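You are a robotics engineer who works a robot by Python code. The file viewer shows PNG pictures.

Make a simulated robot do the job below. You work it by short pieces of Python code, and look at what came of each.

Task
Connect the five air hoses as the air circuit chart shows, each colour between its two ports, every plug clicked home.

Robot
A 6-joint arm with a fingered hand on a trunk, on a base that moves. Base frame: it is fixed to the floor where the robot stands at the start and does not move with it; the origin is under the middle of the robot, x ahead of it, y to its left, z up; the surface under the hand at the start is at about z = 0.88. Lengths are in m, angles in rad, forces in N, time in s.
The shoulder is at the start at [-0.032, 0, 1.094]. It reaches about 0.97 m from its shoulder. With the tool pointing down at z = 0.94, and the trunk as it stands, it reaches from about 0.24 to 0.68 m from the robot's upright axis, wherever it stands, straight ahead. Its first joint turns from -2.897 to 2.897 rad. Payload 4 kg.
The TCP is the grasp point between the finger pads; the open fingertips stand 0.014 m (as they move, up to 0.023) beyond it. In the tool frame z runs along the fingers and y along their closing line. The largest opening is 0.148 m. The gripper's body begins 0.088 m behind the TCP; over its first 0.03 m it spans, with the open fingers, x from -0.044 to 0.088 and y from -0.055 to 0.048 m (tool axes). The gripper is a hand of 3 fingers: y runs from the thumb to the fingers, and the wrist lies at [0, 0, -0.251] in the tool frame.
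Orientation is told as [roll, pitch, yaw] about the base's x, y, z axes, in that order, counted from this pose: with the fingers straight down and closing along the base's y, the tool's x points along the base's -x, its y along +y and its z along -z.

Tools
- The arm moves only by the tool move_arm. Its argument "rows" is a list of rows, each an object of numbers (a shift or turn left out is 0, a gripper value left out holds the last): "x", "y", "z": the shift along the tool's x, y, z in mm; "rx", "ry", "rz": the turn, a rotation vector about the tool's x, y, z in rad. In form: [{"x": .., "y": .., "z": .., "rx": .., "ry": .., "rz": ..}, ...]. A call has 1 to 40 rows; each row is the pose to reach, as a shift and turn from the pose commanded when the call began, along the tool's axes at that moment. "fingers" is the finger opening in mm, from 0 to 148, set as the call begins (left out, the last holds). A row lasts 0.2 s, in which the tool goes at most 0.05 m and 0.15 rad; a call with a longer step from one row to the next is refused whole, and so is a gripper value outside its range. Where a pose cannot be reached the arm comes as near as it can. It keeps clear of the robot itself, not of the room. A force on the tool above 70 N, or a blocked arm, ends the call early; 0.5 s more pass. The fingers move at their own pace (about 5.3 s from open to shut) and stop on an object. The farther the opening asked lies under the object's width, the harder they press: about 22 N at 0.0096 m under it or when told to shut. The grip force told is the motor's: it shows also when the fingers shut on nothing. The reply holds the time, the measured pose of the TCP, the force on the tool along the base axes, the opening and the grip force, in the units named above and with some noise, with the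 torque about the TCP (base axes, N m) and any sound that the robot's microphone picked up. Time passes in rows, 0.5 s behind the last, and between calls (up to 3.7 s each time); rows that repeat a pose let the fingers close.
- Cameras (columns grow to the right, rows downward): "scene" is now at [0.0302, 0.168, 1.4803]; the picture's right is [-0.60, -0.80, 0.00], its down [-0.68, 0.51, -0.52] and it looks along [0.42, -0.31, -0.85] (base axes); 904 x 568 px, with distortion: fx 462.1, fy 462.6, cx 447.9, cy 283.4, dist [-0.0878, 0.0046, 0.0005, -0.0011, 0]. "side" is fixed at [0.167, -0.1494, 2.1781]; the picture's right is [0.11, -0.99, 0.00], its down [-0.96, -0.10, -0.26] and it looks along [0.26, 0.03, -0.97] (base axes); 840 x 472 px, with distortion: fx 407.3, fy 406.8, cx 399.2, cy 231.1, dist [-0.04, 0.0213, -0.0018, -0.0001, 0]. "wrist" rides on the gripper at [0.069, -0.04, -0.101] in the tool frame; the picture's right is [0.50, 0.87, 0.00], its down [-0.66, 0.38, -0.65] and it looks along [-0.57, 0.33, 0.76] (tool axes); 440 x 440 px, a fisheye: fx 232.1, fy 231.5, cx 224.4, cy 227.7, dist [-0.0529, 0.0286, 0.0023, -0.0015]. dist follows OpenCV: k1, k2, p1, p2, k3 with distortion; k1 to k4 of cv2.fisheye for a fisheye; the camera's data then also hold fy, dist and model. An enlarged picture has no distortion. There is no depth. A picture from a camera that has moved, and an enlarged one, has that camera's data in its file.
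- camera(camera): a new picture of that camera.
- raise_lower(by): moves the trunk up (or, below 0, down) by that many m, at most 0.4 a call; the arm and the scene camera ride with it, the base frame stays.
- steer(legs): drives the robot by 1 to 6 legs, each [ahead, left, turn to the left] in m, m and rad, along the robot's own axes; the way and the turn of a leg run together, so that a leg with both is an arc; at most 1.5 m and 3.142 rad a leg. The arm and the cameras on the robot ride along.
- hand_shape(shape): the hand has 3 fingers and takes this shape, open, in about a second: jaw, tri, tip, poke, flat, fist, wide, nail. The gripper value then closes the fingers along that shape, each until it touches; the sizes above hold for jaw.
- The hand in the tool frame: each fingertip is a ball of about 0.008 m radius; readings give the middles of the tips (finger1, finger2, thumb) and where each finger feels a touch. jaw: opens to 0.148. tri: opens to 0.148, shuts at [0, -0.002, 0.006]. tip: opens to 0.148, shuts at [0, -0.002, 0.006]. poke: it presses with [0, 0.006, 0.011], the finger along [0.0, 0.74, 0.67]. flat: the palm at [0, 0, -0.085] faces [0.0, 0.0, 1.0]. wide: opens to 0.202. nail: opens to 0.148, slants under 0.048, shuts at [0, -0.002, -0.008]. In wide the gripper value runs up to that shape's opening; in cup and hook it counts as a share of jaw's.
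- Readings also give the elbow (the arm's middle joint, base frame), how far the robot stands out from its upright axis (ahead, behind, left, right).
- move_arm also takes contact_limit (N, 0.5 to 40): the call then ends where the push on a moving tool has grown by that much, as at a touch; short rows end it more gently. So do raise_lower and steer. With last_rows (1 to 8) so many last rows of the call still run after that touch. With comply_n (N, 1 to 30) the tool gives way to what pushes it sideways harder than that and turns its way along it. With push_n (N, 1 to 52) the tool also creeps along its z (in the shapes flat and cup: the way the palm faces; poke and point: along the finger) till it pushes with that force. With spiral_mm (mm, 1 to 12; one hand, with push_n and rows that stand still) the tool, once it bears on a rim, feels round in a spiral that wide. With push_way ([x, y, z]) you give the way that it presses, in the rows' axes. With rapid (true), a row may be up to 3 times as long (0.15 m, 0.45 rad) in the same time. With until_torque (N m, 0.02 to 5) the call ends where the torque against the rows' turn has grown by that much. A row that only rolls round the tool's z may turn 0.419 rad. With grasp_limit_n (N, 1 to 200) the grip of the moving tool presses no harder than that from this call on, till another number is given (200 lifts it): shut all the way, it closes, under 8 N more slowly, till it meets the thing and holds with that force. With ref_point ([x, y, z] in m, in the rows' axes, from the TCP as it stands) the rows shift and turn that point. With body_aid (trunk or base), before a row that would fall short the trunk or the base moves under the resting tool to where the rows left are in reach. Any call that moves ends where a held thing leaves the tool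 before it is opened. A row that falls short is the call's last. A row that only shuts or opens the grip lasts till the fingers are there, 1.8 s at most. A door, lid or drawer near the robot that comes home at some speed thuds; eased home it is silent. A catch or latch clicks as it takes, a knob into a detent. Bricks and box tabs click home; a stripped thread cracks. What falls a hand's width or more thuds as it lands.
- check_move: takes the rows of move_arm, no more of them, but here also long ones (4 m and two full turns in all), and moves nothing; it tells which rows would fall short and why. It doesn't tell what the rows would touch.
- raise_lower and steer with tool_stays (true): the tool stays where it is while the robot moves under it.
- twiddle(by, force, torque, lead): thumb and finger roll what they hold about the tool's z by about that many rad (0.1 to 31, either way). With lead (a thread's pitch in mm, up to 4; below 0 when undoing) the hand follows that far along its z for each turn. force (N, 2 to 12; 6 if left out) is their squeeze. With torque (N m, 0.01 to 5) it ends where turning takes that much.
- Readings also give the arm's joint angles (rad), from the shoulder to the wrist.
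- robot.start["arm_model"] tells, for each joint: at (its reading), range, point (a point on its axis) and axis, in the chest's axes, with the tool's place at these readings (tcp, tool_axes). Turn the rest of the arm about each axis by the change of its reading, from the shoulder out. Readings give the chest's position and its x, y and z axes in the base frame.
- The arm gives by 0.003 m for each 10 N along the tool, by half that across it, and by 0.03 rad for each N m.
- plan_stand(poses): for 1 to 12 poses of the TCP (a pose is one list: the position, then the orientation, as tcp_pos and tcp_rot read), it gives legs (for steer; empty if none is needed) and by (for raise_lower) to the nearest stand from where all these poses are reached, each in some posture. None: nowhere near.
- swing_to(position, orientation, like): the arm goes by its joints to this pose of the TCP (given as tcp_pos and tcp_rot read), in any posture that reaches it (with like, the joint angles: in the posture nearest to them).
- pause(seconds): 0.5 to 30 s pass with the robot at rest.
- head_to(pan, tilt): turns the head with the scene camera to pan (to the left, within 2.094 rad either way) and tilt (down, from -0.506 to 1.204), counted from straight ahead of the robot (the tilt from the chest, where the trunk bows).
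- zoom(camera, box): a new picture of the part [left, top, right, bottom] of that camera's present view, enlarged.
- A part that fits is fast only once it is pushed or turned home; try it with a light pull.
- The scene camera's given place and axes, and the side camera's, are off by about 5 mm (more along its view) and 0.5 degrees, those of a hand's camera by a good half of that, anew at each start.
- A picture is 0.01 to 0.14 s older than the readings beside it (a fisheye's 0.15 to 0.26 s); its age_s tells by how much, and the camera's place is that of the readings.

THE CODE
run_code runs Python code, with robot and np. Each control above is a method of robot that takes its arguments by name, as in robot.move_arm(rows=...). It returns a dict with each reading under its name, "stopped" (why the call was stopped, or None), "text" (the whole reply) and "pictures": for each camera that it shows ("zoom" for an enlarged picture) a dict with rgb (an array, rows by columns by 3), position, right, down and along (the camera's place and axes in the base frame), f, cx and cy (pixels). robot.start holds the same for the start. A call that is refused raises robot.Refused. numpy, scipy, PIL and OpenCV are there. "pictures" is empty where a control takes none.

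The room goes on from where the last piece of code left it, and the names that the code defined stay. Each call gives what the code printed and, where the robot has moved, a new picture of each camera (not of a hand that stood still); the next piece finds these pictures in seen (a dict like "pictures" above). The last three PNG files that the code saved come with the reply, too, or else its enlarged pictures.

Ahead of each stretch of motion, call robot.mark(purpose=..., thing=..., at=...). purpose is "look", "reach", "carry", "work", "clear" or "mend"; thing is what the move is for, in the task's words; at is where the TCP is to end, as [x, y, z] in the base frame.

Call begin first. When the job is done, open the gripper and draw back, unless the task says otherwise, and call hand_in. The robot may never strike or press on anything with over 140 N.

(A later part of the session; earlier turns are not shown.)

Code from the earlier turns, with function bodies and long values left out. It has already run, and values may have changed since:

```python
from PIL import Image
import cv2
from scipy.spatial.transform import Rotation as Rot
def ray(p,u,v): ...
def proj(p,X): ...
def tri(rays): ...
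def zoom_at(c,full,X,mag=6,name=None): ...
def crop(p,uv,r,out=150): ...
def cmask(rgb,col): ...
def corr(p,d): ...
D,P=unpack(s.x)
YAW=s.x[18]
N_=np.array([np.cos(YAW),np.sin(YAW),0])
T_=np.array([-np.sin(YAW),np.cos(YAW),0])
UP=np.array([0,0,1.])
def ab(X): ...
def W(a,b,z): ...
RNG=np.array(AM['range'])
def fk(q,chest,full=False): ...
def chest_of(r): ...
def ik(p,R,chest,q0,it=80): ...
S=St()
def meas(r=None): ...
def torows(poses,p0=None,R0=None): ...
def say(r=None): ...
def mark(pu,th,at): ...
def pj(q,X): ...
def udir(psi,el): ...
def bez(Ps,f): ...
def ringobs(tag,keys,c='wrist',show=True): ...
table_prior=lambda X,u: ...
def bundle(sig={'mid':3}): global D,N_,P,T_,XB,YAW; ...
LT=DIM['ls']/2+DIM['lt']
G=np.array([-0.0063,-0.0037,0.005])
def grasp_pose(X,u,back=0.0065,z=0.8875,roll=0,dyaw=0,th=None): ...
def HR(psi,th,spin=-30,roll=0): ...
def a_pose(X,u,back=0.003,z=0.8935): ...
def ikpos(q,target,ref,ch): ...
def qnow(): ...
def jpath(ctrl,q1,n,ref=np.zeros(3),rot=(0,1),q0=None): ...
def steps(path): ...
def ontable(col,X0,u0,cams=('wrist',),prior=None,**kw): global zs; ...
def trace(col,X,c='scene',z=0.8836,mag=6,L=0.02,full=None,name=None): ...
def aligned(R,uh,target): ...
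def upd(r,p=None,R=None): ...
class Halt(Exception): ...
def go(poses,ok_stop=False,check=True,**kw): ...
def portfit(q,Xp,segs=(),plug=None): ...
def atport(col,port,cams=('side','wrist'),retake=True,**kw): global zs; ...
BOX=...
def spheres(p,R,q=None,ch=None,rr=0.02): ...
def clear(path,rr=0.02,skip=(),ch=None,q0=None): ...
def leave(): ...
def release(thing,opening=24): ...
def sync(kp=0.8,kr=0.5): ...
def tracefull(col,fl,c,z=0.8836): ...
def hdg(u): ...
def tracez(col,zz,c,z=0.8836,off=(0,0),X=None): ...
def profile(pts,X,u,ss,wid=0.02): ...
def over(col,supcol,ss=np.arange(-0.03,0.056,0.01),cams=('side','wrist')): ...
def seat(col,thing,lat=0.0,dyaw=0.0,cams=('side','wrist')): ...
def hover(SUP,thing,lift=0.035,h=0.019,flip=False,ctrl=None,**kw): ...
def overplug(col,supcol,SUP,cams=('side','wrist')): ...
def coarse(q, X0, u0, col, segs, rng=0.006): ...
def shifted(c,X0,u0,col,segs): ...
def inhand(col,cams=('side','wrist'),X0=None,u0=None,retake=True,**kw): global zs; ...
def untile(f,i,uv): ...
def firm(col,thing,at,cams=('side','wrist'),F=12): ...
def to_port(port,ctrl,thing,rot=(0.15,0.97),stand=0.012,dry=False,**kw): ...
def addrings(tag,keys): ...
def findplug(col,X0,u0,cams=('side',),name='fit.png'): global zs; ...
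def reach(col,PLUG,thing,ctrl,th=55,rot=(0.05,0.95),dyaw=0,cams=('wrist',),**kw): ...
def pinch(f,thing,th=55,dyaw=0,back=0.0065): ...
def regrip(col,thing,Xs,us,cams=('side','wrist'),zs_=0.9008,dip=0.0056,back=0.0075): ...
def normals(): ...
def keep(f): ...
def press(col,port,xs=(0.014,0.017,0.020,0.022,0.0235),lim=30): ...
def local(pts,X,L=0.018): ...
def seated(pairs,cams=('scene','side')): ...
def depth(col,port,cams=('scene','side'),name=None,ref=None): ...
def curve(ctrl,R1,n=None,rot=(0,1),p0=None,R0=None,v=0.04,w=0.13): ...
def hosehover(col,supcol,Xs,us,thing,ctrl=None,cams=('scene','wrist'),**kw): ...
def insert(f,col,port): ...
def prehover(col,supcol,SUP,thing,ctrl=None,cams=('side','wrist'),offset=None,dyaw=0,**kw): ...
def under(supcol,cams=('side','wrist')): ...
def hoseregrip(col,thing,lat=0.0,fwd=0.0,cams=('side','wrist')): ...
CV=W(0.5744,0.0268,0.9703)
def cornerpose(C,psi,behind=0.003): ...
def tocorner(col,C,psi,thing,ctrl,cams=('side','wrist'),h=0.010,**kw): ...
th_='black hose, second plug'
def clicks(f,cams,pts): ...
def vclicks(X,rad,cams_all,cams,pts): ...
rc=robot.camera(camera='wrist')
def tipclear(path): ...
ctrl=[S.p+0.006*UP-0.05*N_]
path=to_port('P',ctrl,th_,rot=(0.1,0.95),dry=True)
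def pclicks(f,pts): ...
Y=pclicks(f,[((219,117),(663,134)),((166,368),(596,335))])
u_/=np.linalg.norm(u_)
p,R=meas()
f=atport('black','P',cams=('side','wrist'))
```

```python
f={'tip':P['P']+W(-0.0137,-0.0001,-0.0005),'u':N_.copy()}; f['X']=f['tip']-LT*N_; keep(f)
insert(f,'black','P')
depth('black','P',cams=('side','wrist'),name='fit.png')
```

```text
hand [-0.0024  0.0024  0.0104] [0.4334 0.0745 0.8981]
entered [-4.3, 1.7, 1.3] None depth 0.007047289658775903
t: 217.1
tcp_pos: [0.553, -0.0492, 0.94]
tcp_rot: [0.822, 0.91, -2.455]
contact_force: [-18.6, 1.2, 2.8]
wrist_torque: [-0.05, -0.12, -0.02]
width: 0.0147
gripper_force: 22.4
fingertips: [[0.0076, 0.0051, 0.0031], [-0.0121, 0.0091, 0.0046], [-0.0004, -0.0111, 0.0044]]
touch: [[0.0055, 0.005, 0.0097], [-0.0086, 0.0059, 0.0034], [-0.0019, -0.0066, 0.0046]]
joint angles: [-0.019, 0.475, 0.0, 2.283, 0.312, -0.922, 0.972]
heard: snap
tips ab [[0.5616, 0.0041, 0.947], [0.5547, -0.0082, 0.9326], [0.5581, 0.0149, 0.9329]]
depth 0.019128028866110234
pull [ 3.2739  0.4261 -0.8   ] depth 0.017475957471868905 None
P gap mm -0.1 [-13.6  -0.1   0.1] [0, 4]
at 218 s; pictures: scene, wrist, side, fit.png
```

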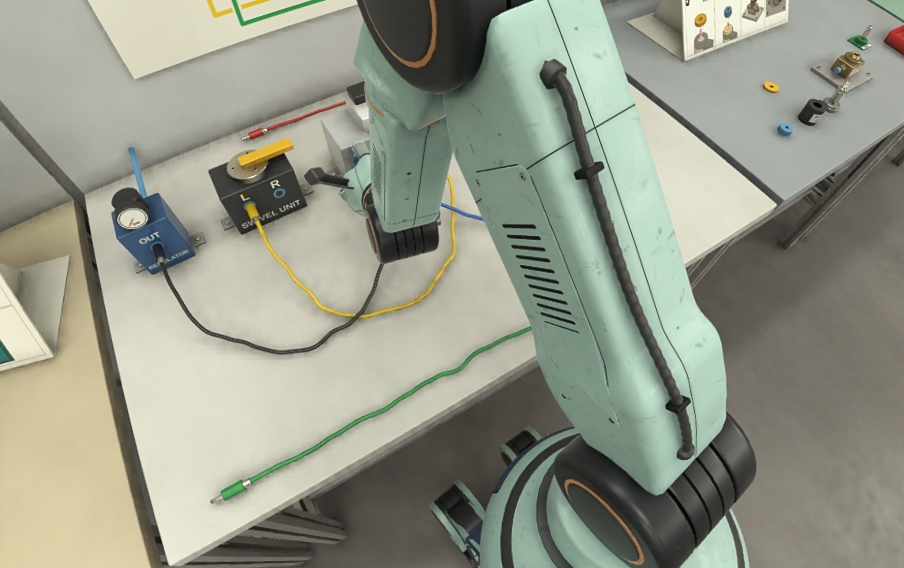

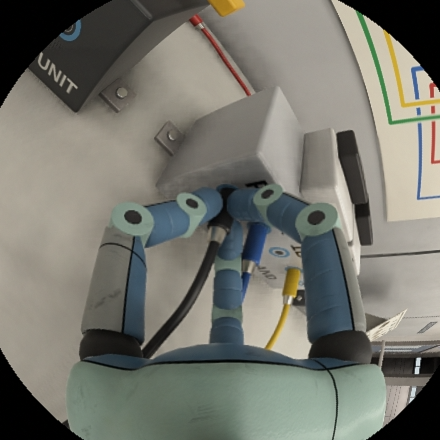

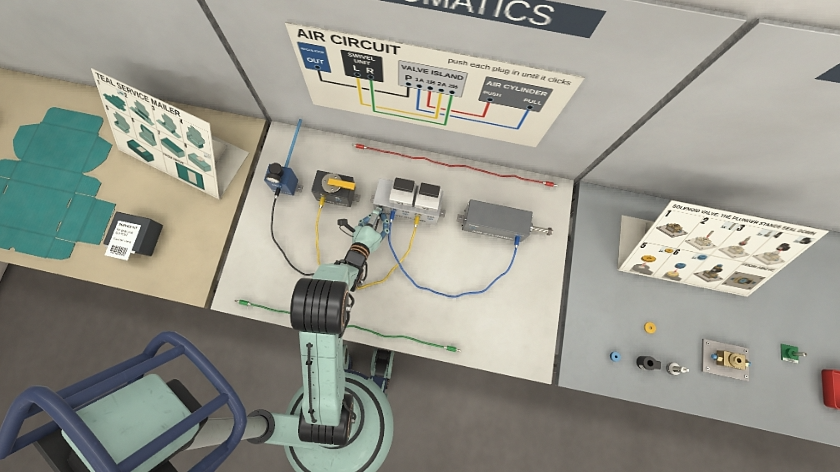

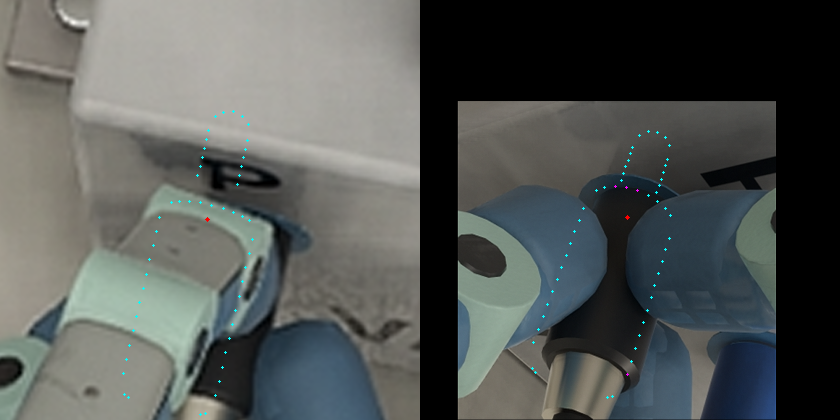

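```python
GL=findplug('green',W(0.196,0.359,0.8872),T_,cams=('side','scene'),name='fit0.png')
GR=findplug('green',W(0.196,-0.301,0.8872),-T_,cams=('side',),name=None)
tl=[]
for c in ('scene','side'):
    row=[]
    for X in (W(0.6,0.33,0.97),W(0.6,0.14,0.97)):
        z=zoom_at(c,robot.camera(camera=c)['pictures'][c],X,5); q=corr(z,D[c]); t,M=crop(z,proj(q,X),0.07*q['f']/((X-q['position'])@q['along']),520)
        for C_ in (W(0.5744,0.305,0.9703),W(0.5744,0.107,0.9703)):
            for s_ in (0,0.018,0.036):
                uv=M@np.r_[proj(q,C_+s_*udir(YAW+np.pi/4,0)),1]; cv2.circle(t,(int(uv[0]),int(uv[1])),2,(255,0,0),-1)
        row.append(t)
    tl.append(np.hstack(row))
Image.fromarray(np.vstack(tl)).save('corners.png')
```

```text
on table [0.1972 0.3589 0.8872] [-0.0023  0.9999  0.0107] [-0.0001  0.0001 -0.     -0.0003] [45, 49]
on table [ 0.1963 -0.3019  0.8872] [-0.0084 -0.9999  0.0068] [0.0001 0.0001] [51]
at 218 s; pictures: fit0.png, corners.png
```

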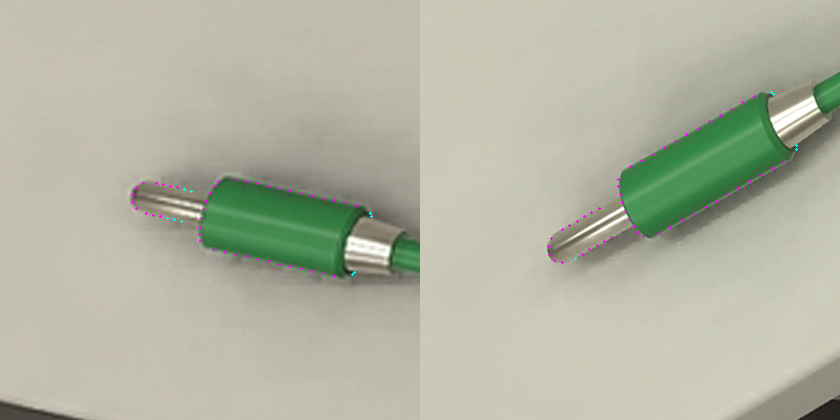

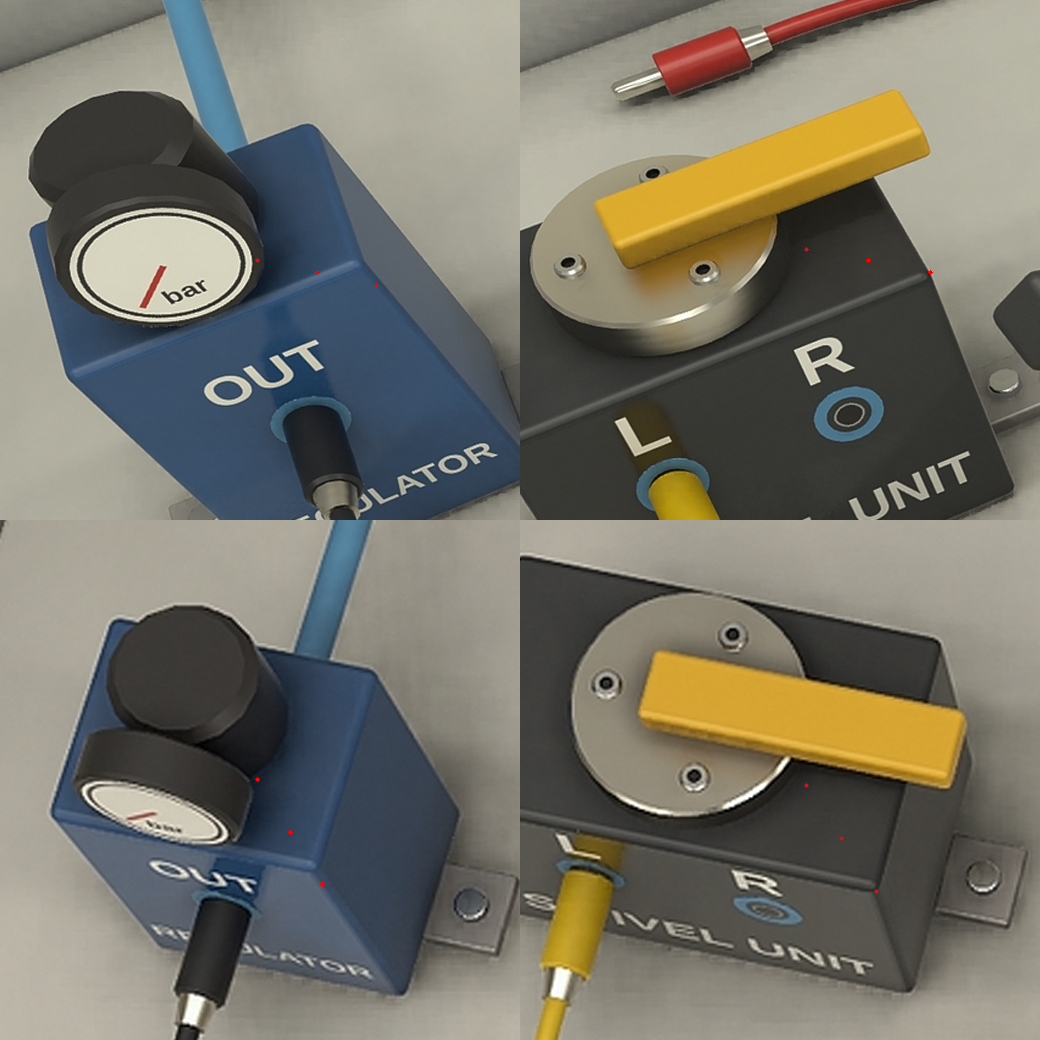

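```python
ch=chest_of(S.r)
print([ (j['at'],j['range']) for j in robot.start['arm_model']['joints']] if 'joints' in robot.start['arm_model'] else robot.start['arm_model'])
p1=S.p+0.035*UP-0.012*N_
for th,dy in ((55,0),(55,5),(52,0),(50,0),(52,5)):
    pg,Rg=grasp_pose(GL['X'],GL['u'],back=0.007,z=0.8880,th=np.radians(th),dyaw=np.radians(dy))
    path=curve([p1+0.05*UP-0.02*N_,W(0.46,0.28,1.02),pg+0.06*UP+0.04*N_,pg+0.012*UP],Rg,rot=(0.05,0.8),p0=p1,R0=S.R)
    print(th,dy,len(path)); clear(path+[(pg,Rg)])
print(S.r['text'])
```

```text
{'at': [-0.26738, -0.16773, 0.0, 1.54322, -0.04154, 1.61356, -1.3083], 'range': [[-2.86234, 2.86234], [-1.46608, 2.05949], [0.0, 0.0], [0.03491, 2.56563], [-2.86234, 2.86234], [-2.00713, 2.00713], [-3.00197, 3.00197]], 'point': [[0.03, 0.0, -0.1675], [0.03, 0.0, 0.0], [0.0119, -0.005, 0.1107], [0.0059, -0.0066, 0.3755], [0.1034, 0.0201, 0.4343], [0.3257, 0.081, 0.4799], [0.3367, 0.081, 0.4108]], 'axis': [[0.0, 0.0, -1.0], [-0.2642, 0.9645, 0.0], [0.0, 0.0, 0.0], [-0.2642, 0.9645, 0.0], [0.9461, 0.2592, 0.1941], [-0.2562, 0.9658, -0.0408], [0.1575, 0.0001, -0.9875]], 'slides': [False, False, False, False, False, False, False], 'tcp': [0.3652, 0.081, 0.2323], 'tool_axes': [[-0.9875, 0.0001, -0.1575], [0.0001, 1.0, 0.0001], [0.1575, 0.0001, -0.9875]]}
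55 0 29
clear {'valve': (0.0252, 'f10', 0), 'table': (-0.0038, 'thumb0', 29)} steps [0.041 0.128] 
 q min [-0.48  0.14  0.    2.37 -1.15 -0.9   0.92] max [-0.03  0.44  0.    2.57  0.35 -0.79  1.22]
55 5 31
clear {'valve': (0.0248, 'f10', 0), 'table': (-0.0038, 'thumb0', 31)} steps [0.04  0.126] 
 q min [-0.45  0.15  0.    2.37 -1.3  -0.88  0.93] max [-0.03  0.44  0.    2.56  0.35 -0.79  1.28]
52 0 29
clear {'valve': (0.0252, 'f10', 0), 'table': (-0.0037, 'f20', 29)} steps [0.041 0.129] 
 q min [-0.51  0.13  0.    2.37 -1.17 -0.88  0.92] max [-0.03  0.4   0.    2.57  0.35 -0.73  1.27]
50 0 29
clear {'valve': (0.0252, 'f10', 0), 'table': (-0.0037, 'f20', 29)} steps [0.041 0.129] 
 q min [-0.53  0.12  0.    2.37 -1.19 -0.88  0.91] max [-0.03  0.38  0.    2.56  0.35 -0.68  1.31]
52 5 31
clear {'valve': (0.0248, 'f10', 0), 'table': (-0.0037, 'f20', 31)} steps [0.04  0.126] 
 q min [-0.48  0.13  0.    2.37 -1.32 -0.88  0.92] max [-0.03  0.41  0.    2.56  0.35 -0.73  1.33]
t: 217.9
tcp_pos: [0.5513, -0.0496, 0.9396]
tcp_rot: [0.827, 0.914, -2.45]
contact_force: [3.3, 0.1, -0.8]
wrist_torque: [-0.01, -0.12, 0.01]
width: 0.0143
gripper_force: 22.1
shape: jaw
fingertips: [[0.0093, 0.0049, 0.0028], [-0.0109, 0.0094, 0.004], [-0.0004, -0.0111, 0.0044]]
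touch: [[0.0063, 0.0042, 0.0084], [-0.0074, 0.0057, 0.0026], [-0.0008, -0.0059, 0.0052]]
joint angles: [-0.019, 0.473, 0.0, 2.299, 0.304, -0.941, 0.981]
elbow: [0.2216, 0.0024, 1.3717]
joints allow a turn about the tool's z of: [1.92, -4.014]
trunk travel left (down, up): [-0.246, 0.071]
robot x, y, heading: [-0.002, -0.0015, -0.001]
stands out: [0.569, 0.294, 0.351, 0.26]
chest position: [-0.0592, -0.0013, 1.0986]
chest axes: [[0.9875, 0.0, -0.1575], [0.0, 1.0, 0.0], [0.1575, 0.0, 0.9875]]
head pan, tilt: [-0.642, 1.023]
at 218 s; pictures: none, as the robot has not moved
```

```python
r=release(th_); print(r['contact_force'],r['width'])
mark('clear',th_,S.p+0.065*UP)
r=robot.raise_lower(by=0.065); upd(r); print(r['text'])
ch=chest_of(S.r); print('shoulder',ab(ch[0]+ch[1]@[0.03,0,0]))
for th,dy in ((55,0),(55,5),(52,0)):
    pg,Rg=grasp_pose(GL['X'],GL['u'],back=0.007,z=0.8880,th=np.radians(th),dyaw=np.radians(dy))
    path=curve([W(0.46,0.28,1.04),pg+0.06*UP+0.04*N_,pg+0.012*UP],Rg,rot=(0.05,0.8))
    print(th,dy,len(path)); clear(path+[(pg,Rg)])
seated([('black','P'),('blue','1A')])
```

```text
[0.1, 0.6, 0.3] 0.0243
t: 220.9
tcp_pos: [0.5358, -0.05, 1.0369]
tcp_rot: [0.825, 0.91, -2.452]
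contact_force: [0.5, -0.5, -0.4]
wrist_torque: [0.04, 0.01, 0.03]
width: 0.0245
gripper_force: 0.0
shape: jaw
fingertips: [[0.0174, 0.01, 0.0059], [-0.017, 0.0103, 0.0062], [0.0005, -0.0201, 0.0058]]
joint angles: [-0.024, 0.429, 0.0, 2.424, 0.311, -0.942, 0.981]
elbow: [0.2067, 0.006, 1.4727]
trunk travel left (down, up): [-0.311, 0.006]
robot x, y, heading: [-0.002, -0.0015, -0.001]
stands out: [0.56, 0.26, 0.351, 0.26]
chest position: [-0.0385, 0.0001, 1.1663]
chest axes: [[0.9968, 0.0, -0.0794], [0.0, 1.0, -0.0001], [0.0794, 0.0001, 0.9968]]
head pan, tilt: [-0.641, 1.023]
shoulder [-0.0086 -0.0008  1.1639]
55 0 29
clear {'table': (-0.0038, 'thumb0', 29)} steps [0.033 0.129] 
 q min [-0.51  0.39  0.    2.43 -0.96 -1.09  0.78] max [-0.03  0.77  0.    2.57  0.35 -0.95  0.99]
55 5 31
clear {'table': (-0.0038, 'thumb0', 31)} steps [0.031 0.126] 
 q min [-0.47  0.39  0.    2.43 -1.1  -1.04  0.81] max [-0.03  0.77  0.    2.57  0.35 -0.95  1.  ]
52 0 29
clear {'table': (-0.0037, 'f20', 29)} steps [0.033 0.129] 
 q min [-0.53  0.38  0.    2.43 -0.95 -1.02  0.81] max [-0.03  0.73  0.    2.57  0.35 -0.9   1.  ]
at 221 s; pictures: scene, wrist, side, seated.png
```

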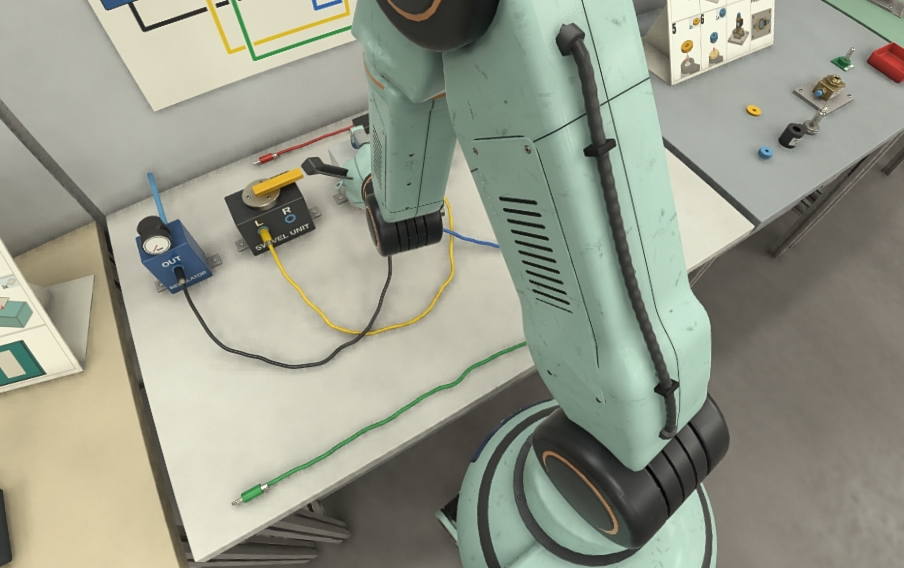

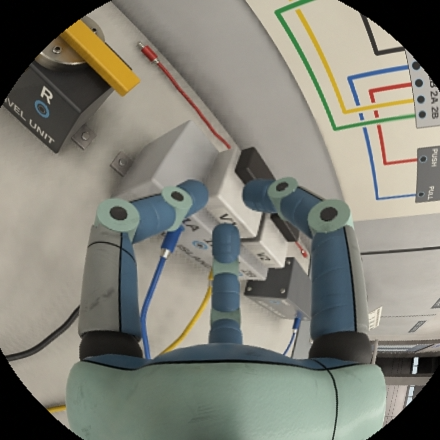

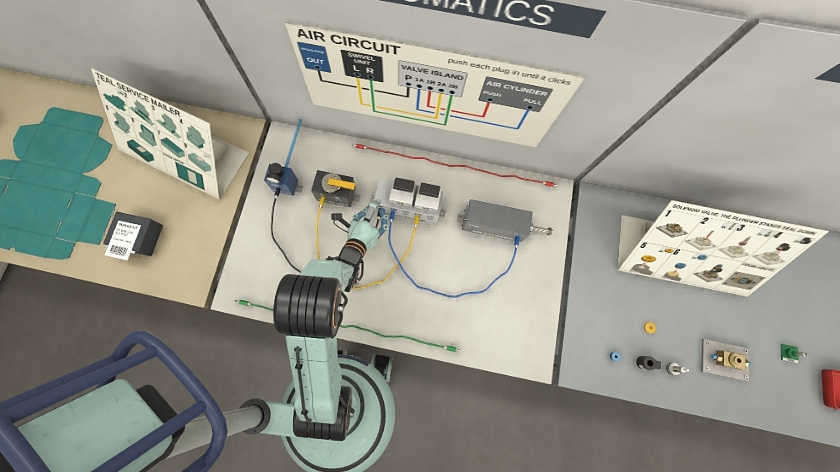

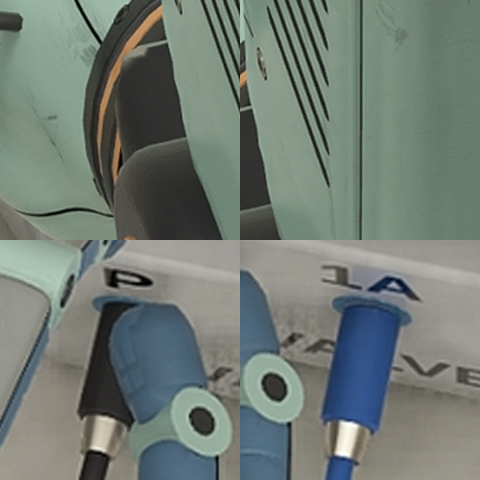

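```python
ch=chest_of(S.r); sh=ch[0]+ch[1]@[0.03,0,0]
RNG0=RNG.copy(); RNG[3,1]=3.0
for nm,PL,dys in (('L',GL,(0,5,10)),('R',GR,(0,-5,-10,-15))):
    for dy in dys:
        o=[]
        for back_ in (0,0.03,0.06):
            for h in (0,0.05):
                pg,Rg=grasp_pose(PL['X'],PL['u'],back=0.007,z=0.8880+h,th=np.radians(55),dyaw=np.radians(dy))
                q,e=ik(pg+[back_,0,0],Rg,ch,[-0.5,0.5,0,2.5,-1.0,-1.0,0.9] if nm=='L' else [0.5,0.5,0,2.5,1.0,-1.0,0.9]); o.append(round(q[3],3))
        print(nm,dy,o,np.round(q,2))
RNG[:]=RNG0
```

```text
L 0 [np.float64(2.556), np.float64(2.61), np.float64(2.484), np.float64(2.534), np.float64(2.407), np.float64(2.454)] [-0.42  0.59  0.    2.45 -1.06 -0.92  1.05]
L 5 [np.float64(2.515), np.float64(2.567), np.float64(2.439), np.float64(2.488), np.float64(2.36), np.float64(2.405)] [-0.39  0.6   0.    2.41 -1.21 -0.91  1.11]
L 10 [np.float64(2.47), np.float64(2.519), np.float64(2.392), np.float64(2.438), np.float64(2.31), np.float64(2.354)] [-0.37  0.61  0.    2.35 -1.35 -0.9   1.16]
R 0 [np.float64(2.633), np.float64(2.691), np.float64(2.562), np.float64(2.616), np.float64(2.486), np.float64(2.537)] [ 0.39  0.58  0.    2.54  1.24 -0.95  1.12]
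R -5 [np.float64(2.588), np.float64(2.644), np.float64(2.515), np.float64(2.566), np.float64(2.437), np.float64(2.486)] [ 0.38  0.59  0.    2.49  1.38 -0.93  1.06]
R -10 [np.float64(2.541), np.float64(2.594), np.float64(2.466), np.float64(2.515), np.float64(2.386), np.float64(2.433)] [ 0.37  0.59  0.    2.43  1.51 -0.93  1.  ]
R -15 [np.float64(2.492), np.float64(2.543), np.float64(2.415), np.float64(2.462), np.float64(2.333), np.float64(2.378)] [ 0.37  0.6   0.    2.38  1.64 -0.93  0.94]
at 221 s; pictures: none, as the robot has not moved
```

```python
th_='green hose, first plug'
f=reach('green',GL,th_,[W(0.44,0.27,1.04)],th=55,rot=(0.03,0.8),dyaw=np.radians(5),cams=('wrist',))
```

```text
clear {'table': (0.0082, 'thumb0', 29)} steps [0.031 0.127] 
 q min [-0.47  0.37  0.    2.43 -1.09 -1.02  0.84] max [-0.03  0.72  0.    2.57  0.32 -0.95  1.  ]
Traceback (most recent call last):
  File "code111", line 2, in <module>
    f=reach('green',GL,th_,[W(0.44,0.27,1.04)],th=55,rot=(0.03,0.8),dyaw=np.radians(5),cams=('wrist',))
  File "code56", line 17, in reach
    mark('reach',thing,pg); r=go(path); say(); sync()
                              ~~^^^^^^
  File "code37", line 13, in go
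    if not t.startswith('every row is in reach'): raise Halt('not moved: '+t)
                                                  ^^^^^^^^^^^^^^^^^^^^^^^^^^^
Halt: not moved: would fall short: row 8, 9, 10, 11, 12, 13, 14, 15, 16, 17, 18, 19, 20, 21, 22, 23, 24, 25, 26, 27, 28, 29, 30 (row 8: joint 3 at its end (1 is at the shoulder); short by 0.019 m and 0.07 rad; another posture of the arm reaches the last pose; with body_aid the robot looks for a place from which the rows are in reach)
fingertips at the last pose, as now bent (base frame): [[0.232, 0.348, 0.925], [0.249, 0.331, 0.9], [0.214, 0.331, 0.9]]
at 221 s; pictures: scene, wrist, side
```

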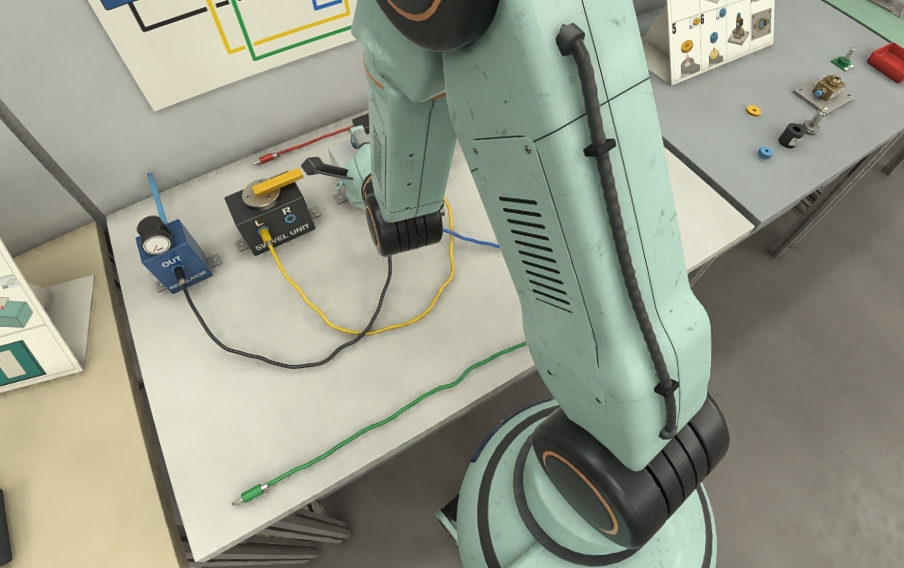

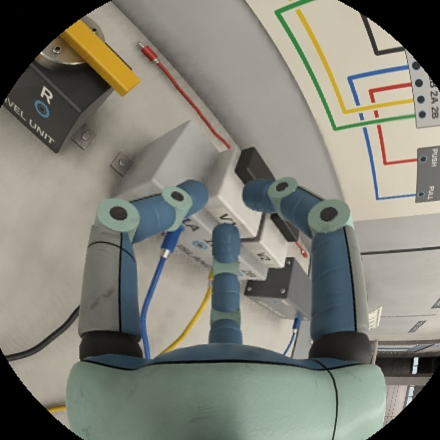

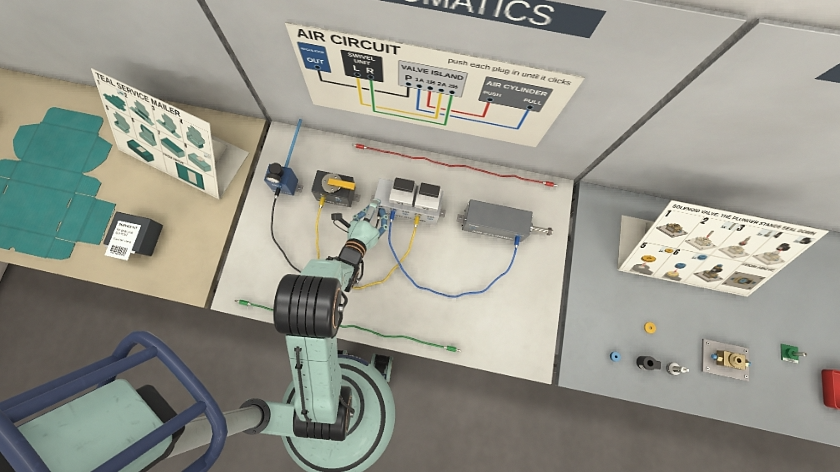

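```python
def track(path,q=None,ch=None):
    ch=ch or chest_of(S.r); q=qnow() if q is None else q
    for p,R in path: q,e=ik(p,R,ch,q)
    return q,e
def jcurve(p1,R1,qseed,drop=0.02,lift=0.0,n=None,bulge=0.0):
    ch=chest_of(S.r); q0=qnow(); q1,e=ik(p1+drop*UP,R1,ch,qseed); assert e<1e-4,e
    def mk(n):
        out=[]
        for t in np.arange(1,n+1)/n:
            s=min(t/0.9,1); f=s*s*(3-2*s); p,R=fk(q0+(q1-q0)*f,ch)
            g=np.clip((t-0.72)/0.28,0,1); g=g*g*(3-2*g)
            out.append((p-drop*g*UP+bulge*np.sin(np.pi*f)*UP,R))
        out[-1]=(p1,R1); return out
    for n in ([n] if n else range(6,41)):
        path=mk(n); st=steps(path)
        if st[0]<0.043 and st[1]<0.135: break
    return path
pg,Rg=grasp_pose(GL['X'],GL['u'],back=0.007,z=0.8880,th=np.radians(55),dyaw=np.radians(5))
path=jcurve(pg+0.012*UP,Rg,[-0.42,0.6,0,2.5,-1.2,-0.9,1.1]); print(len(path)); b_=clear(path)
print(np.round([ab(p) for p,R in path[::3]],3))
if min(v[0] for k,v in b_.items() if k!='table')>0.02:
    mark('reach',th_,pg); r=go(path); say(); sync()
    f=ontable('green',GL['X'],GL['u'],('wrist',))
```

```text
23
clear {'table': (0.0082, 'thumb0', 22)} steps [0.04  0.132] 
 q min [-0.47  0.43  0.    2.43 -0.98 -1.02  0.84] max [-0.02  0.72  0.    2.54  0.3  -0.95  0.98]
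[[0.538 0.007 1.036]
 [0.532 0.052 1.024]
 [0.505 0.135 1.   ]
 [0.444 0.227 0.973]
 [0.355 0.3   0.949]
 [0.266 0.339 0.935]
 [0.207 0.351 0.923]
 [0.197 0.352 0.91 ]]
t: 225.8
tcp_pos: [0.2313, 0.3312, 0.9104]
tcp_rot: [0.628, 0.786, -0.787]
contact_force: [-0.2, -0.5, 0.0]
wrist_torque: [0.01, 0.01, 0.0]
width: 0.0245
gripper_force: 0.0
fingertips: [[0.0174, 0.01, 0.0059], [-0.017, 0.0103, 0.0062], [0.0005, -0.0201, 0.0058]]
joint angles: [-0.475, 0.714, 0.0, 2.532, -0.967, -1.025, 0.838]
tips ab [[0.1958, 0.3687, 0.9235], [0.2148, 0.3536, 0.8991], [0.1799, 0.3502, 0.8991]]
sync mm [0.1 0.5 1.5] [-0.005 -0.    -0.004]
on table [0.1967 0.3584 0.8872] [0.001  1.     0.0078] [ 0. -0.] [37]
at 226 s; pictures: scene, wrist, side, fit.png
```

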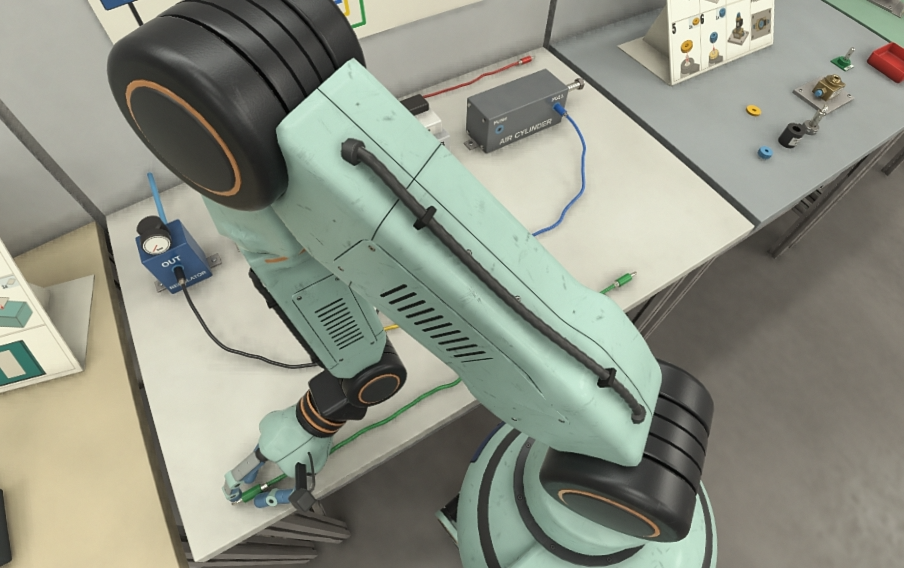

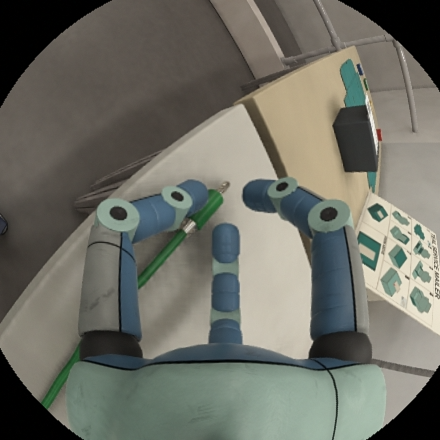

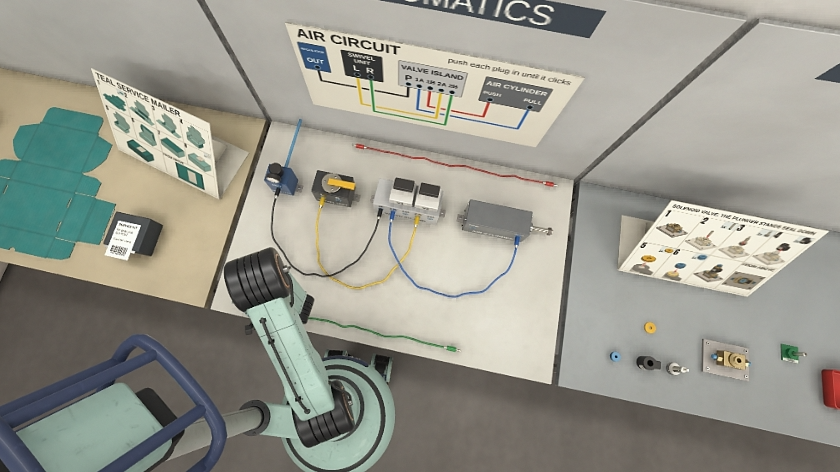

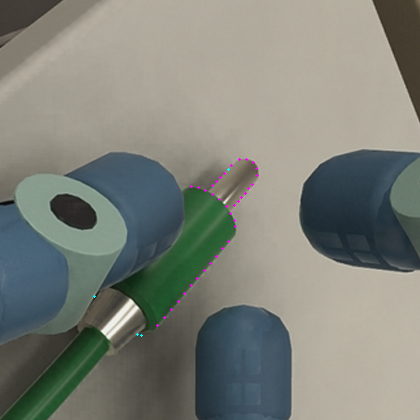

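```python
FG=f
depth('black','P',cams=('side',),name='fit.png',ref='1B')
```

```text
P gap mm -0.0 [-13.7   0.4   0. ] [35]
at 226 s; pictures: fit.png
```

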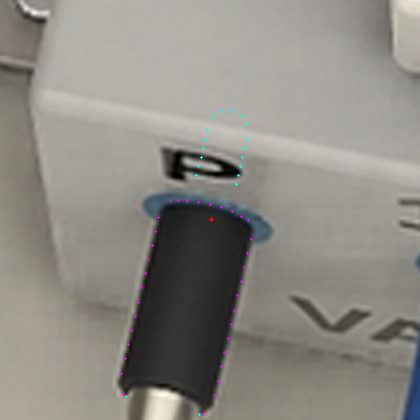

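```python
from scipy.spatial import cKDTree
fls={c:robot.camera(camera=c)['pictures'][c] for c in ('scene','side')}
def hose3d(col,X,avals,blo,bhi,mag=4):
    zz={c:corr(zoom_at(c,fls[c],X,mag),D[c]) for c in fls}; dirs={}
    for c,q in zz.items():
        vv,uu=np.nonzero(cmask(q['rgb'],col)); dirs[c]=np.outer((uu-q['cx'])/q['f'],q['right'])+np.outer((vv-q['cy'])/q['f'],q['down'])+q['along']
    out=[]
    for a in avals:
        best=None
        for z in np.arange(0.875,0.945,0.001):
            bs=[]
            for c,q in zz.items():
                d=dirs[c]; pt=q['position']+d*((z-q['position'][2])/d[:,2])[:,None]; A=pt@N_; B=pt@T_; k=(abs(A-a)<0.0015)&(B>blo)&(B<bhi)
                if k.sum()>3: bs.append(B[k].mean())
            if len(bs)==2 and (best is None or abs(bs[0]-bs[1])<best[0]): best=(abs(bs[0]-bs[1]),a,bs[0],z)
        if best: out.append(best[1:])
    return np.array(out)
HB=hose3d('blue',W(0.46,-0.42,0.9),np.arange(0.53,0.36,-0.015),-0.5,-0.30); print(np.round(HB,3))
```

```text
[[ 0.53  -0.441  0.933]
 [ 0.515 -0.44   0.932]
 [ 0.5   -0.438  0.929]
 [ 0.485 -0.435  0.925]
 [ 0.47  -0.431  0.92 ]
 [ 0.455 -0.422  0.913]
 [ 0.44  -0.407  0.911]
 [ 0.425 -0.395  0.904]
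 [ 0.41  -0.386  0.899]
 [ 0.395 -0.375  0.892]
 [ 0.38  -0.346  0.894]
 [ 0.365 -0.305  0.892]]
at 226 s; pictures: 900_zoom.png, 901_zoom.png
```

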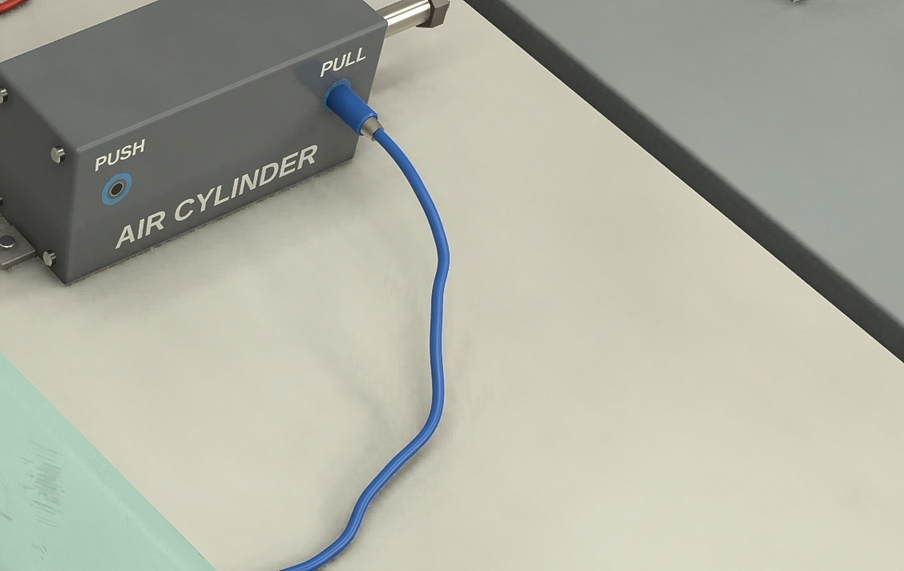

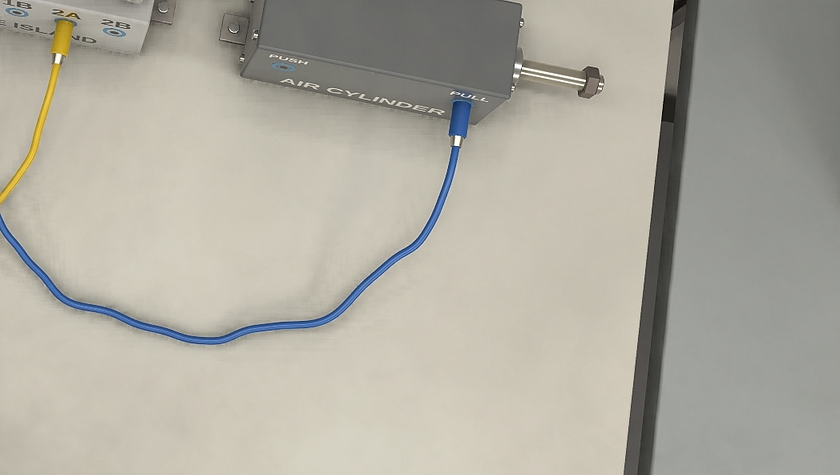

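```python
SB=[((0.5744,0.305,0.86),(0.64,0.38,0.98)),((0.5744,0.107,0.86),(0.65,0.227,0.9703)),((0.5744,-0.184,0.86),(0.666,0.027,0.9703)),((0.59,-0.175,0.9),(0.666,-0.02,1.013)),((0.5744,-0.469,0.86),(0.657,-0.269,0.9703)),((0.605,-0.54,0.915),(0.63,-0.46,0.94)),((0.838,-2,0),(1,2,2.5)),((0.0,-2,0.5),(0.9,2,0.8805))]
def simhose(x0,ends,heads=None,mu=0.6,Lg=0.08,fixfar=False,sub=3):
    x=x0.copy(); n=len(x); l=np.linalg.norm(np.diff(x,axis=0),axis=1).mean(); EI=Lg**3; I3=np.eye(3)
    D2=np.zeros((n-2,n))
    for i in range(n-2): D2[i,i:i+3]=[1,-2,1]
    KB=np.kron(D2.T@D2*EI/l**3,I3); wv=np.full(n,l); wv[-1]+=0.15; ks=2e3; kc=1e3; out=[]; Nf=wv.copy(); nr=np.tile([0,0,1.],(n,1)); prev=x[0].copy(); ph=None
    for k,e in enumerate(ends):
        for s in range(1,sub+1):
            xo=x.copy(); x[0]=prev+(e-prev)*s/sub; fx=[0]
            if heads is not None:
                h=heads[k] if ph is None else ph+(heads[k]-ph)*s/sub; x[1]=x[0]-l*h/np.linalg.norm(h); fx=[0,1]
            if fixfar: fx+=[n-2,n-1]
            fr=np.array([3*i+j for i in range(n) if i not in fx for j in range(3)])
            for it in range(25):
                g=(KB@x.ravel()).reshape(n,3); H=KB.copy(); g[:,2]+=wv
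                ed=np.diff(x,axis=0); L=np.linalg.norm(ed,axis=1); t=ed/L[:,None]; T=ks*(L-l)
                g[1:]+=T[:,None]*t; g[:-1]-=T[:,None]*t; H4=H.reshape(n,3,n,3)
                Ke=ks*t[:,:,None]*t[:,None,:]+(np.maximum(T,0)/L)[:,None,None]*I3; i=np.arange(n-1)
                H4[i,:,i,:]+=Ke; H4[i+1,:,i+1,:]+=Ke; H4[i,:,i+1,:]-=Ke; H4[i+1,:,i,:]-=Ke
                Nn=np.zeros(n); i=np.arange(n)
                for lo,hi in SB:
                    lo=np.array(lo)+0.006; hi=np.array(hi)-0.006; d=x-np.clip(x,lo,hi); dd=np.linalg.norm(d,axis=1); nn=np.where(dd[:,None]>1e-9,d/np.maximum(dd,1e-9)[:,None],[0,0,1.]); pen=np.maximum(0.009-dd,0); a=pen>0
                    g-=kc*pen[:,None]*nn; H4[i,:,i,:]+=kc*a[:,None,None]*nn[:,:,None]*nn[:,None,:]; Nn+=kc*pen; nr[a]=nn[a]
                Pt=I3-nr[:,:,None]*nr[:,None,:]; dt=np.einsum('nij,nj->ni',Pt,x-xo); kf=mu*Nf/np.sqrt((dt**2).sum(1)+(2e-4 if it>3 else 2e-3)**2)
                g+=kf[:,None]*dt; H4[i,:,i,:]+=kf[:,None,None]*Pt+0.3*I3
                dx=np.zeros(3*n); dx[fr]=-np.linalg.solve(H[np.ix_(fr,fr)],g.ravel()[fr]); m=np.abs(dx).max(); x+=dx.reshape(n,3)*min(1,0.004/m)
                if m<2e-5 and it>5: break
            Nf=0.5*Nf+0.5*np.minimum(Nn,0.6)
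        prev=e.copy(); ph=None if heads is None else heads[k]; out.append(x.copy())
    return out
def plan(sims,name='sim.png',extra=()):
    im=np.full((800,1150,3),255,np.uint8); tp=lambda X:(int((0.5-X[1])*1000),int((0.9-X[0])*1000))
    for lo,hi in SB[:6]: cv2.rectangle(im,tp(lo),tp(hi),(120,120,120),1)
    cv2.rectangle(im,tp((0.16,-0.61)),tp((0.838,0.46)),(0,0,0),1)
    for k,x in enumerate(sims):
        c=int(255*k/max(1,len(sims)-1))
        for a,b in zip(x[:-1],x[1:]): cv2.line(im,tp(a),tp(b),(c,120,255-c),3 if a[2]>0.89 else 1)
    for X in extra: cv2.circle(im,tp(X),3,(0,0,0),-1)
    Image.fromarray(im).save(name)
x0=np.linspace(ab(FG['X']),ab(GR['X']),34); x0[:,2]=0.8835
cp=[ab(FG['X']),np.array([0.25,0.36,0.92]),np.array([0.46,0.38,0.97]),np.array([0.53,0.20,1.02]),np.array([0.53,0.08,1.01]),np.array([0.577,0.024,0.988])]
ends=[bez(cp,f_) for f_ in np.linspace(0,1,31)[1:]]
import time; t0=time.time(); sims=simhose(x0,ends); print(time.time()-t0); plan(sims[2::3],extra=ends)
for x in sims[2::3]: d=x[0]-x[5]; print(np.round(x[0],3),round(np.degrees(np.arctan2(d[1],d[0]))),np.round(x[-1],3))
```

```text
0.8988842964172363
[0.236 0.359 0.905] 78 [ 0.196 -0.3    0.883]
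[0.292 0.353 0.925] 70 [ 0.196 -0.291  0.883]
[0.352 0.336 0.946] 61 [ 0.196 -0.283  0.883]
[0.408 0.305 0.965] 52 [ 0.196 -0.279  0.883]
[0.455 0.262 0.982] 41 [ 0.196 -0.277  0.883]
[0.493 0.211 0.994] 28 [ 0.196 -0.276  0.883]
[0.52  0.156 1.001] 15 [ 0.196 -0.275  0.883]
[0.54  0.103 1.002] 3 [ 0.196 -0.274  0.883]
[0.557 0.058 0.997] -6 [ 0.196 -0.274  0.883]
[0.577 0.024 0.988] -10 [ 0.196 -0.274  0.883]
at 226 s; pictures: sim.png
```

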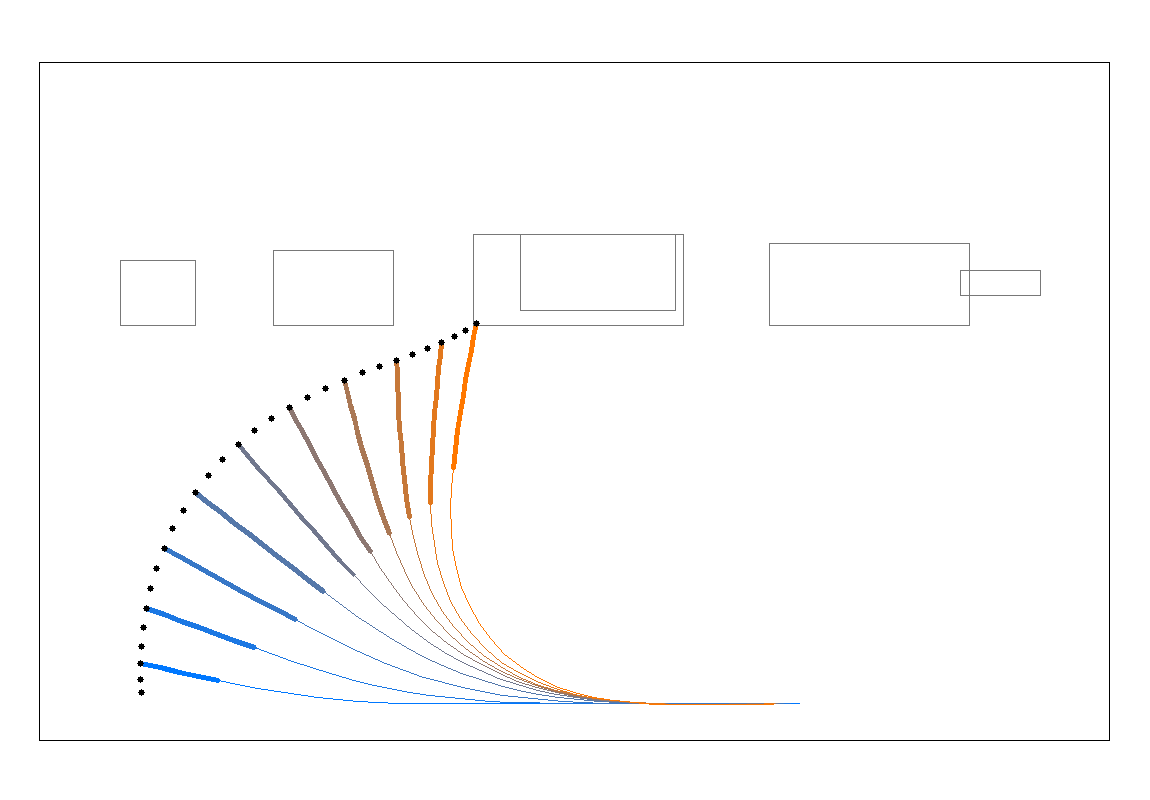

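```python
def carrypath(ctrl,C,psi1,p0,R0,g,prof=((0,0),(1,1)),behind=0.0035,sink=0.003,th1=55,v=0.044,w=0.135,turn=None):
    R1=HR(psi1,th1,0); m1=C-behind*udir(psi1,0)+(0.008-sink)*UP; m0=p0+R0@g
    cp=[m0]+list(ctrl)+[m1+0.012*UP]; fs=np.linspace(0,1,200); pts=np.array([bez(cp,f) for f in fs]); s_=np.r_[0,np.cumsum(np.linalg.norm(np.diff(pts,axis=0),axis=1))]
    wv=Rot.from_matrix(R0.T@R1).as_rotvec(); pr=np.array(prof,float)
    from scipy.interpolate import PchipInterpolator as PI_
    pf=PI_(pr[:,0],pr[:,1])
    for n in range(8,38):
        out=[]
        for t in np.arange(1,n+1)/n:
            f=0.5*(6*t**2-8*t**3+3*t**4)+0.5*t*t*(3-2*t); R=R0@Rot.from_rotvec(wv*float(pf(f))).as_matrix()
            out.append((bez(cp,np.interp(f*s_[-1],s_,fs))-R@g,R))
        out[-1]=(out[-1][0]-0.002*UP,R1); out+=[(m1+h*UP-R1@g,R1) for h in (0.006,0.0025,0)]
        ps=[(p0,R0)]+out; a=max(np.linalg.norm(x[0]-y[0]) for x,y in zip(ps[:-1],ps[1:])); b=max(Rot.from_matrix(x[1].T@y[1]).magnitude() for x,y in zip(ps[:-1],ps[1:]))
        if a<v and b<w: break
    return out
pg,Rg=grasp_pose(FG['X'],FG['u'],back=0.006,z=0.8880,th=np.radians(55),dyaw=np.radians(5))
gctrl=[W(0.235,0.355,0.925),W(0.43,0.355,1.0),W(0.52,0.20,1.03),W(0.525,0.08,1.01)]
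gprof=((0,0),(0.2,0.15),(0.5,0.40),(0.8,0.73),(1,1))
path=carrypath(gctrl,CV,YAW-np.radians(38),pg,Rg,G,gprof); print(len(path))
RNG[3,1]=3.0; clear(path,rr=0.015); RNG[:]=RNG0
uu=FG['u']*[1,1,0]; S.uh=Rg.T@uu; S.Xh=G+0.0067*S.uh-0.0017*(Rg.T@UP); tipclear(path)
sims=simhose(x0,[ab(p+R@S.Xh) for p,R in path]); plan(sims[2::3])
for x,(p,R) in list(zip(sims,path))[2::3]: d=x[0]-x[5]; u=ab(R@S.uh); print(np.round(x[0],3),round(np.degrees(np.arctan2(d[1],d[0]))),round(np.degrees(np.arctan2(u[1],u[0]))),np.round(x[-1],3))
print(robot.check_move(rows=torows([(pg,Rg)]+path))['text'])
```

```text
31
clear {'swivel': (0.0113, 'thumb2', 30), 'valve': (0.0025, 'f20', 30), 'table': (0.0003, 'thumb0', 0), 'lever': (0.0289, 'thumb2', 30)} steps [0.031 0.132] 
 q min [-0.47  0.38  0.    2.02 -0.95 -1.04  0.5 ] max [-0.26  0.76  0.    2.53  1.37 -0.69  1.1 ]
plug clearance mm [np.float64(1.1), np.float64(6.4), np.float64(13.8), np.float64(22.6), np.float64(32.4), np.float64(42.9), np.float64(53.6), np.float64(64.3), np.float64(74.8), np.float64(84.6), np.float64(93.6), np.float64(101.4), np.float64(102.3), np.float64(75.3), np.float64(56.8), np.float64(42.8), np.float64(31.9), np.float64(23.7), np.float64(17.7), np.float64(24.1), np.float64(32.3), np.float64(28.9), np.float64(20.2), np.float64(14.0), np.float64(11.4), np.float64(9.7), np.float64(8.6), np.float64(6.3), np.float64(2.3), np.float64(-1.2), np.float64(-3.7)]
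[0.218 0.359 0.901] 82 86 [ 0.196 -0.301  0.883]
[0.276 0.352 0.93 ] 72 74 [ 0.196 -0.295  0.883]
[0.353 0.325 0.962] 61 58 [ 0.196 -0.288  0.883]
[0.429 0.273 0.989] 47 39 [ 0.196 -0.284  0.883]
[0.488 0.203 1.004] 30 17 [ 0.196 -0.283  0.883]
[0.526 0.132 1.006] 12 -5 [ 0.196 -0.282  0.883]
[0.55  0.074 1.   ] -1 -24 [ 0.196 -0.282  0.883]
[0.567 0.039 0.991] -7 -37 [ 0.196 -0.281  0.883]
[0.576 0.025 0.986] -9 -43 [ 0.196 -0.281  0.883]
[0.577 0.024 0.976] -10 -43 [ 0.196 -0.28   0.883]
every row is in reach
fingertips at the last pose, as now bent (base frame): [[0.584, -0.038, 0.998], [0.561, -0.038, 0.974], [0.584, -0.013, 0.973]]
at 226 s; pictures: scene, wrist, side, sim.png
```

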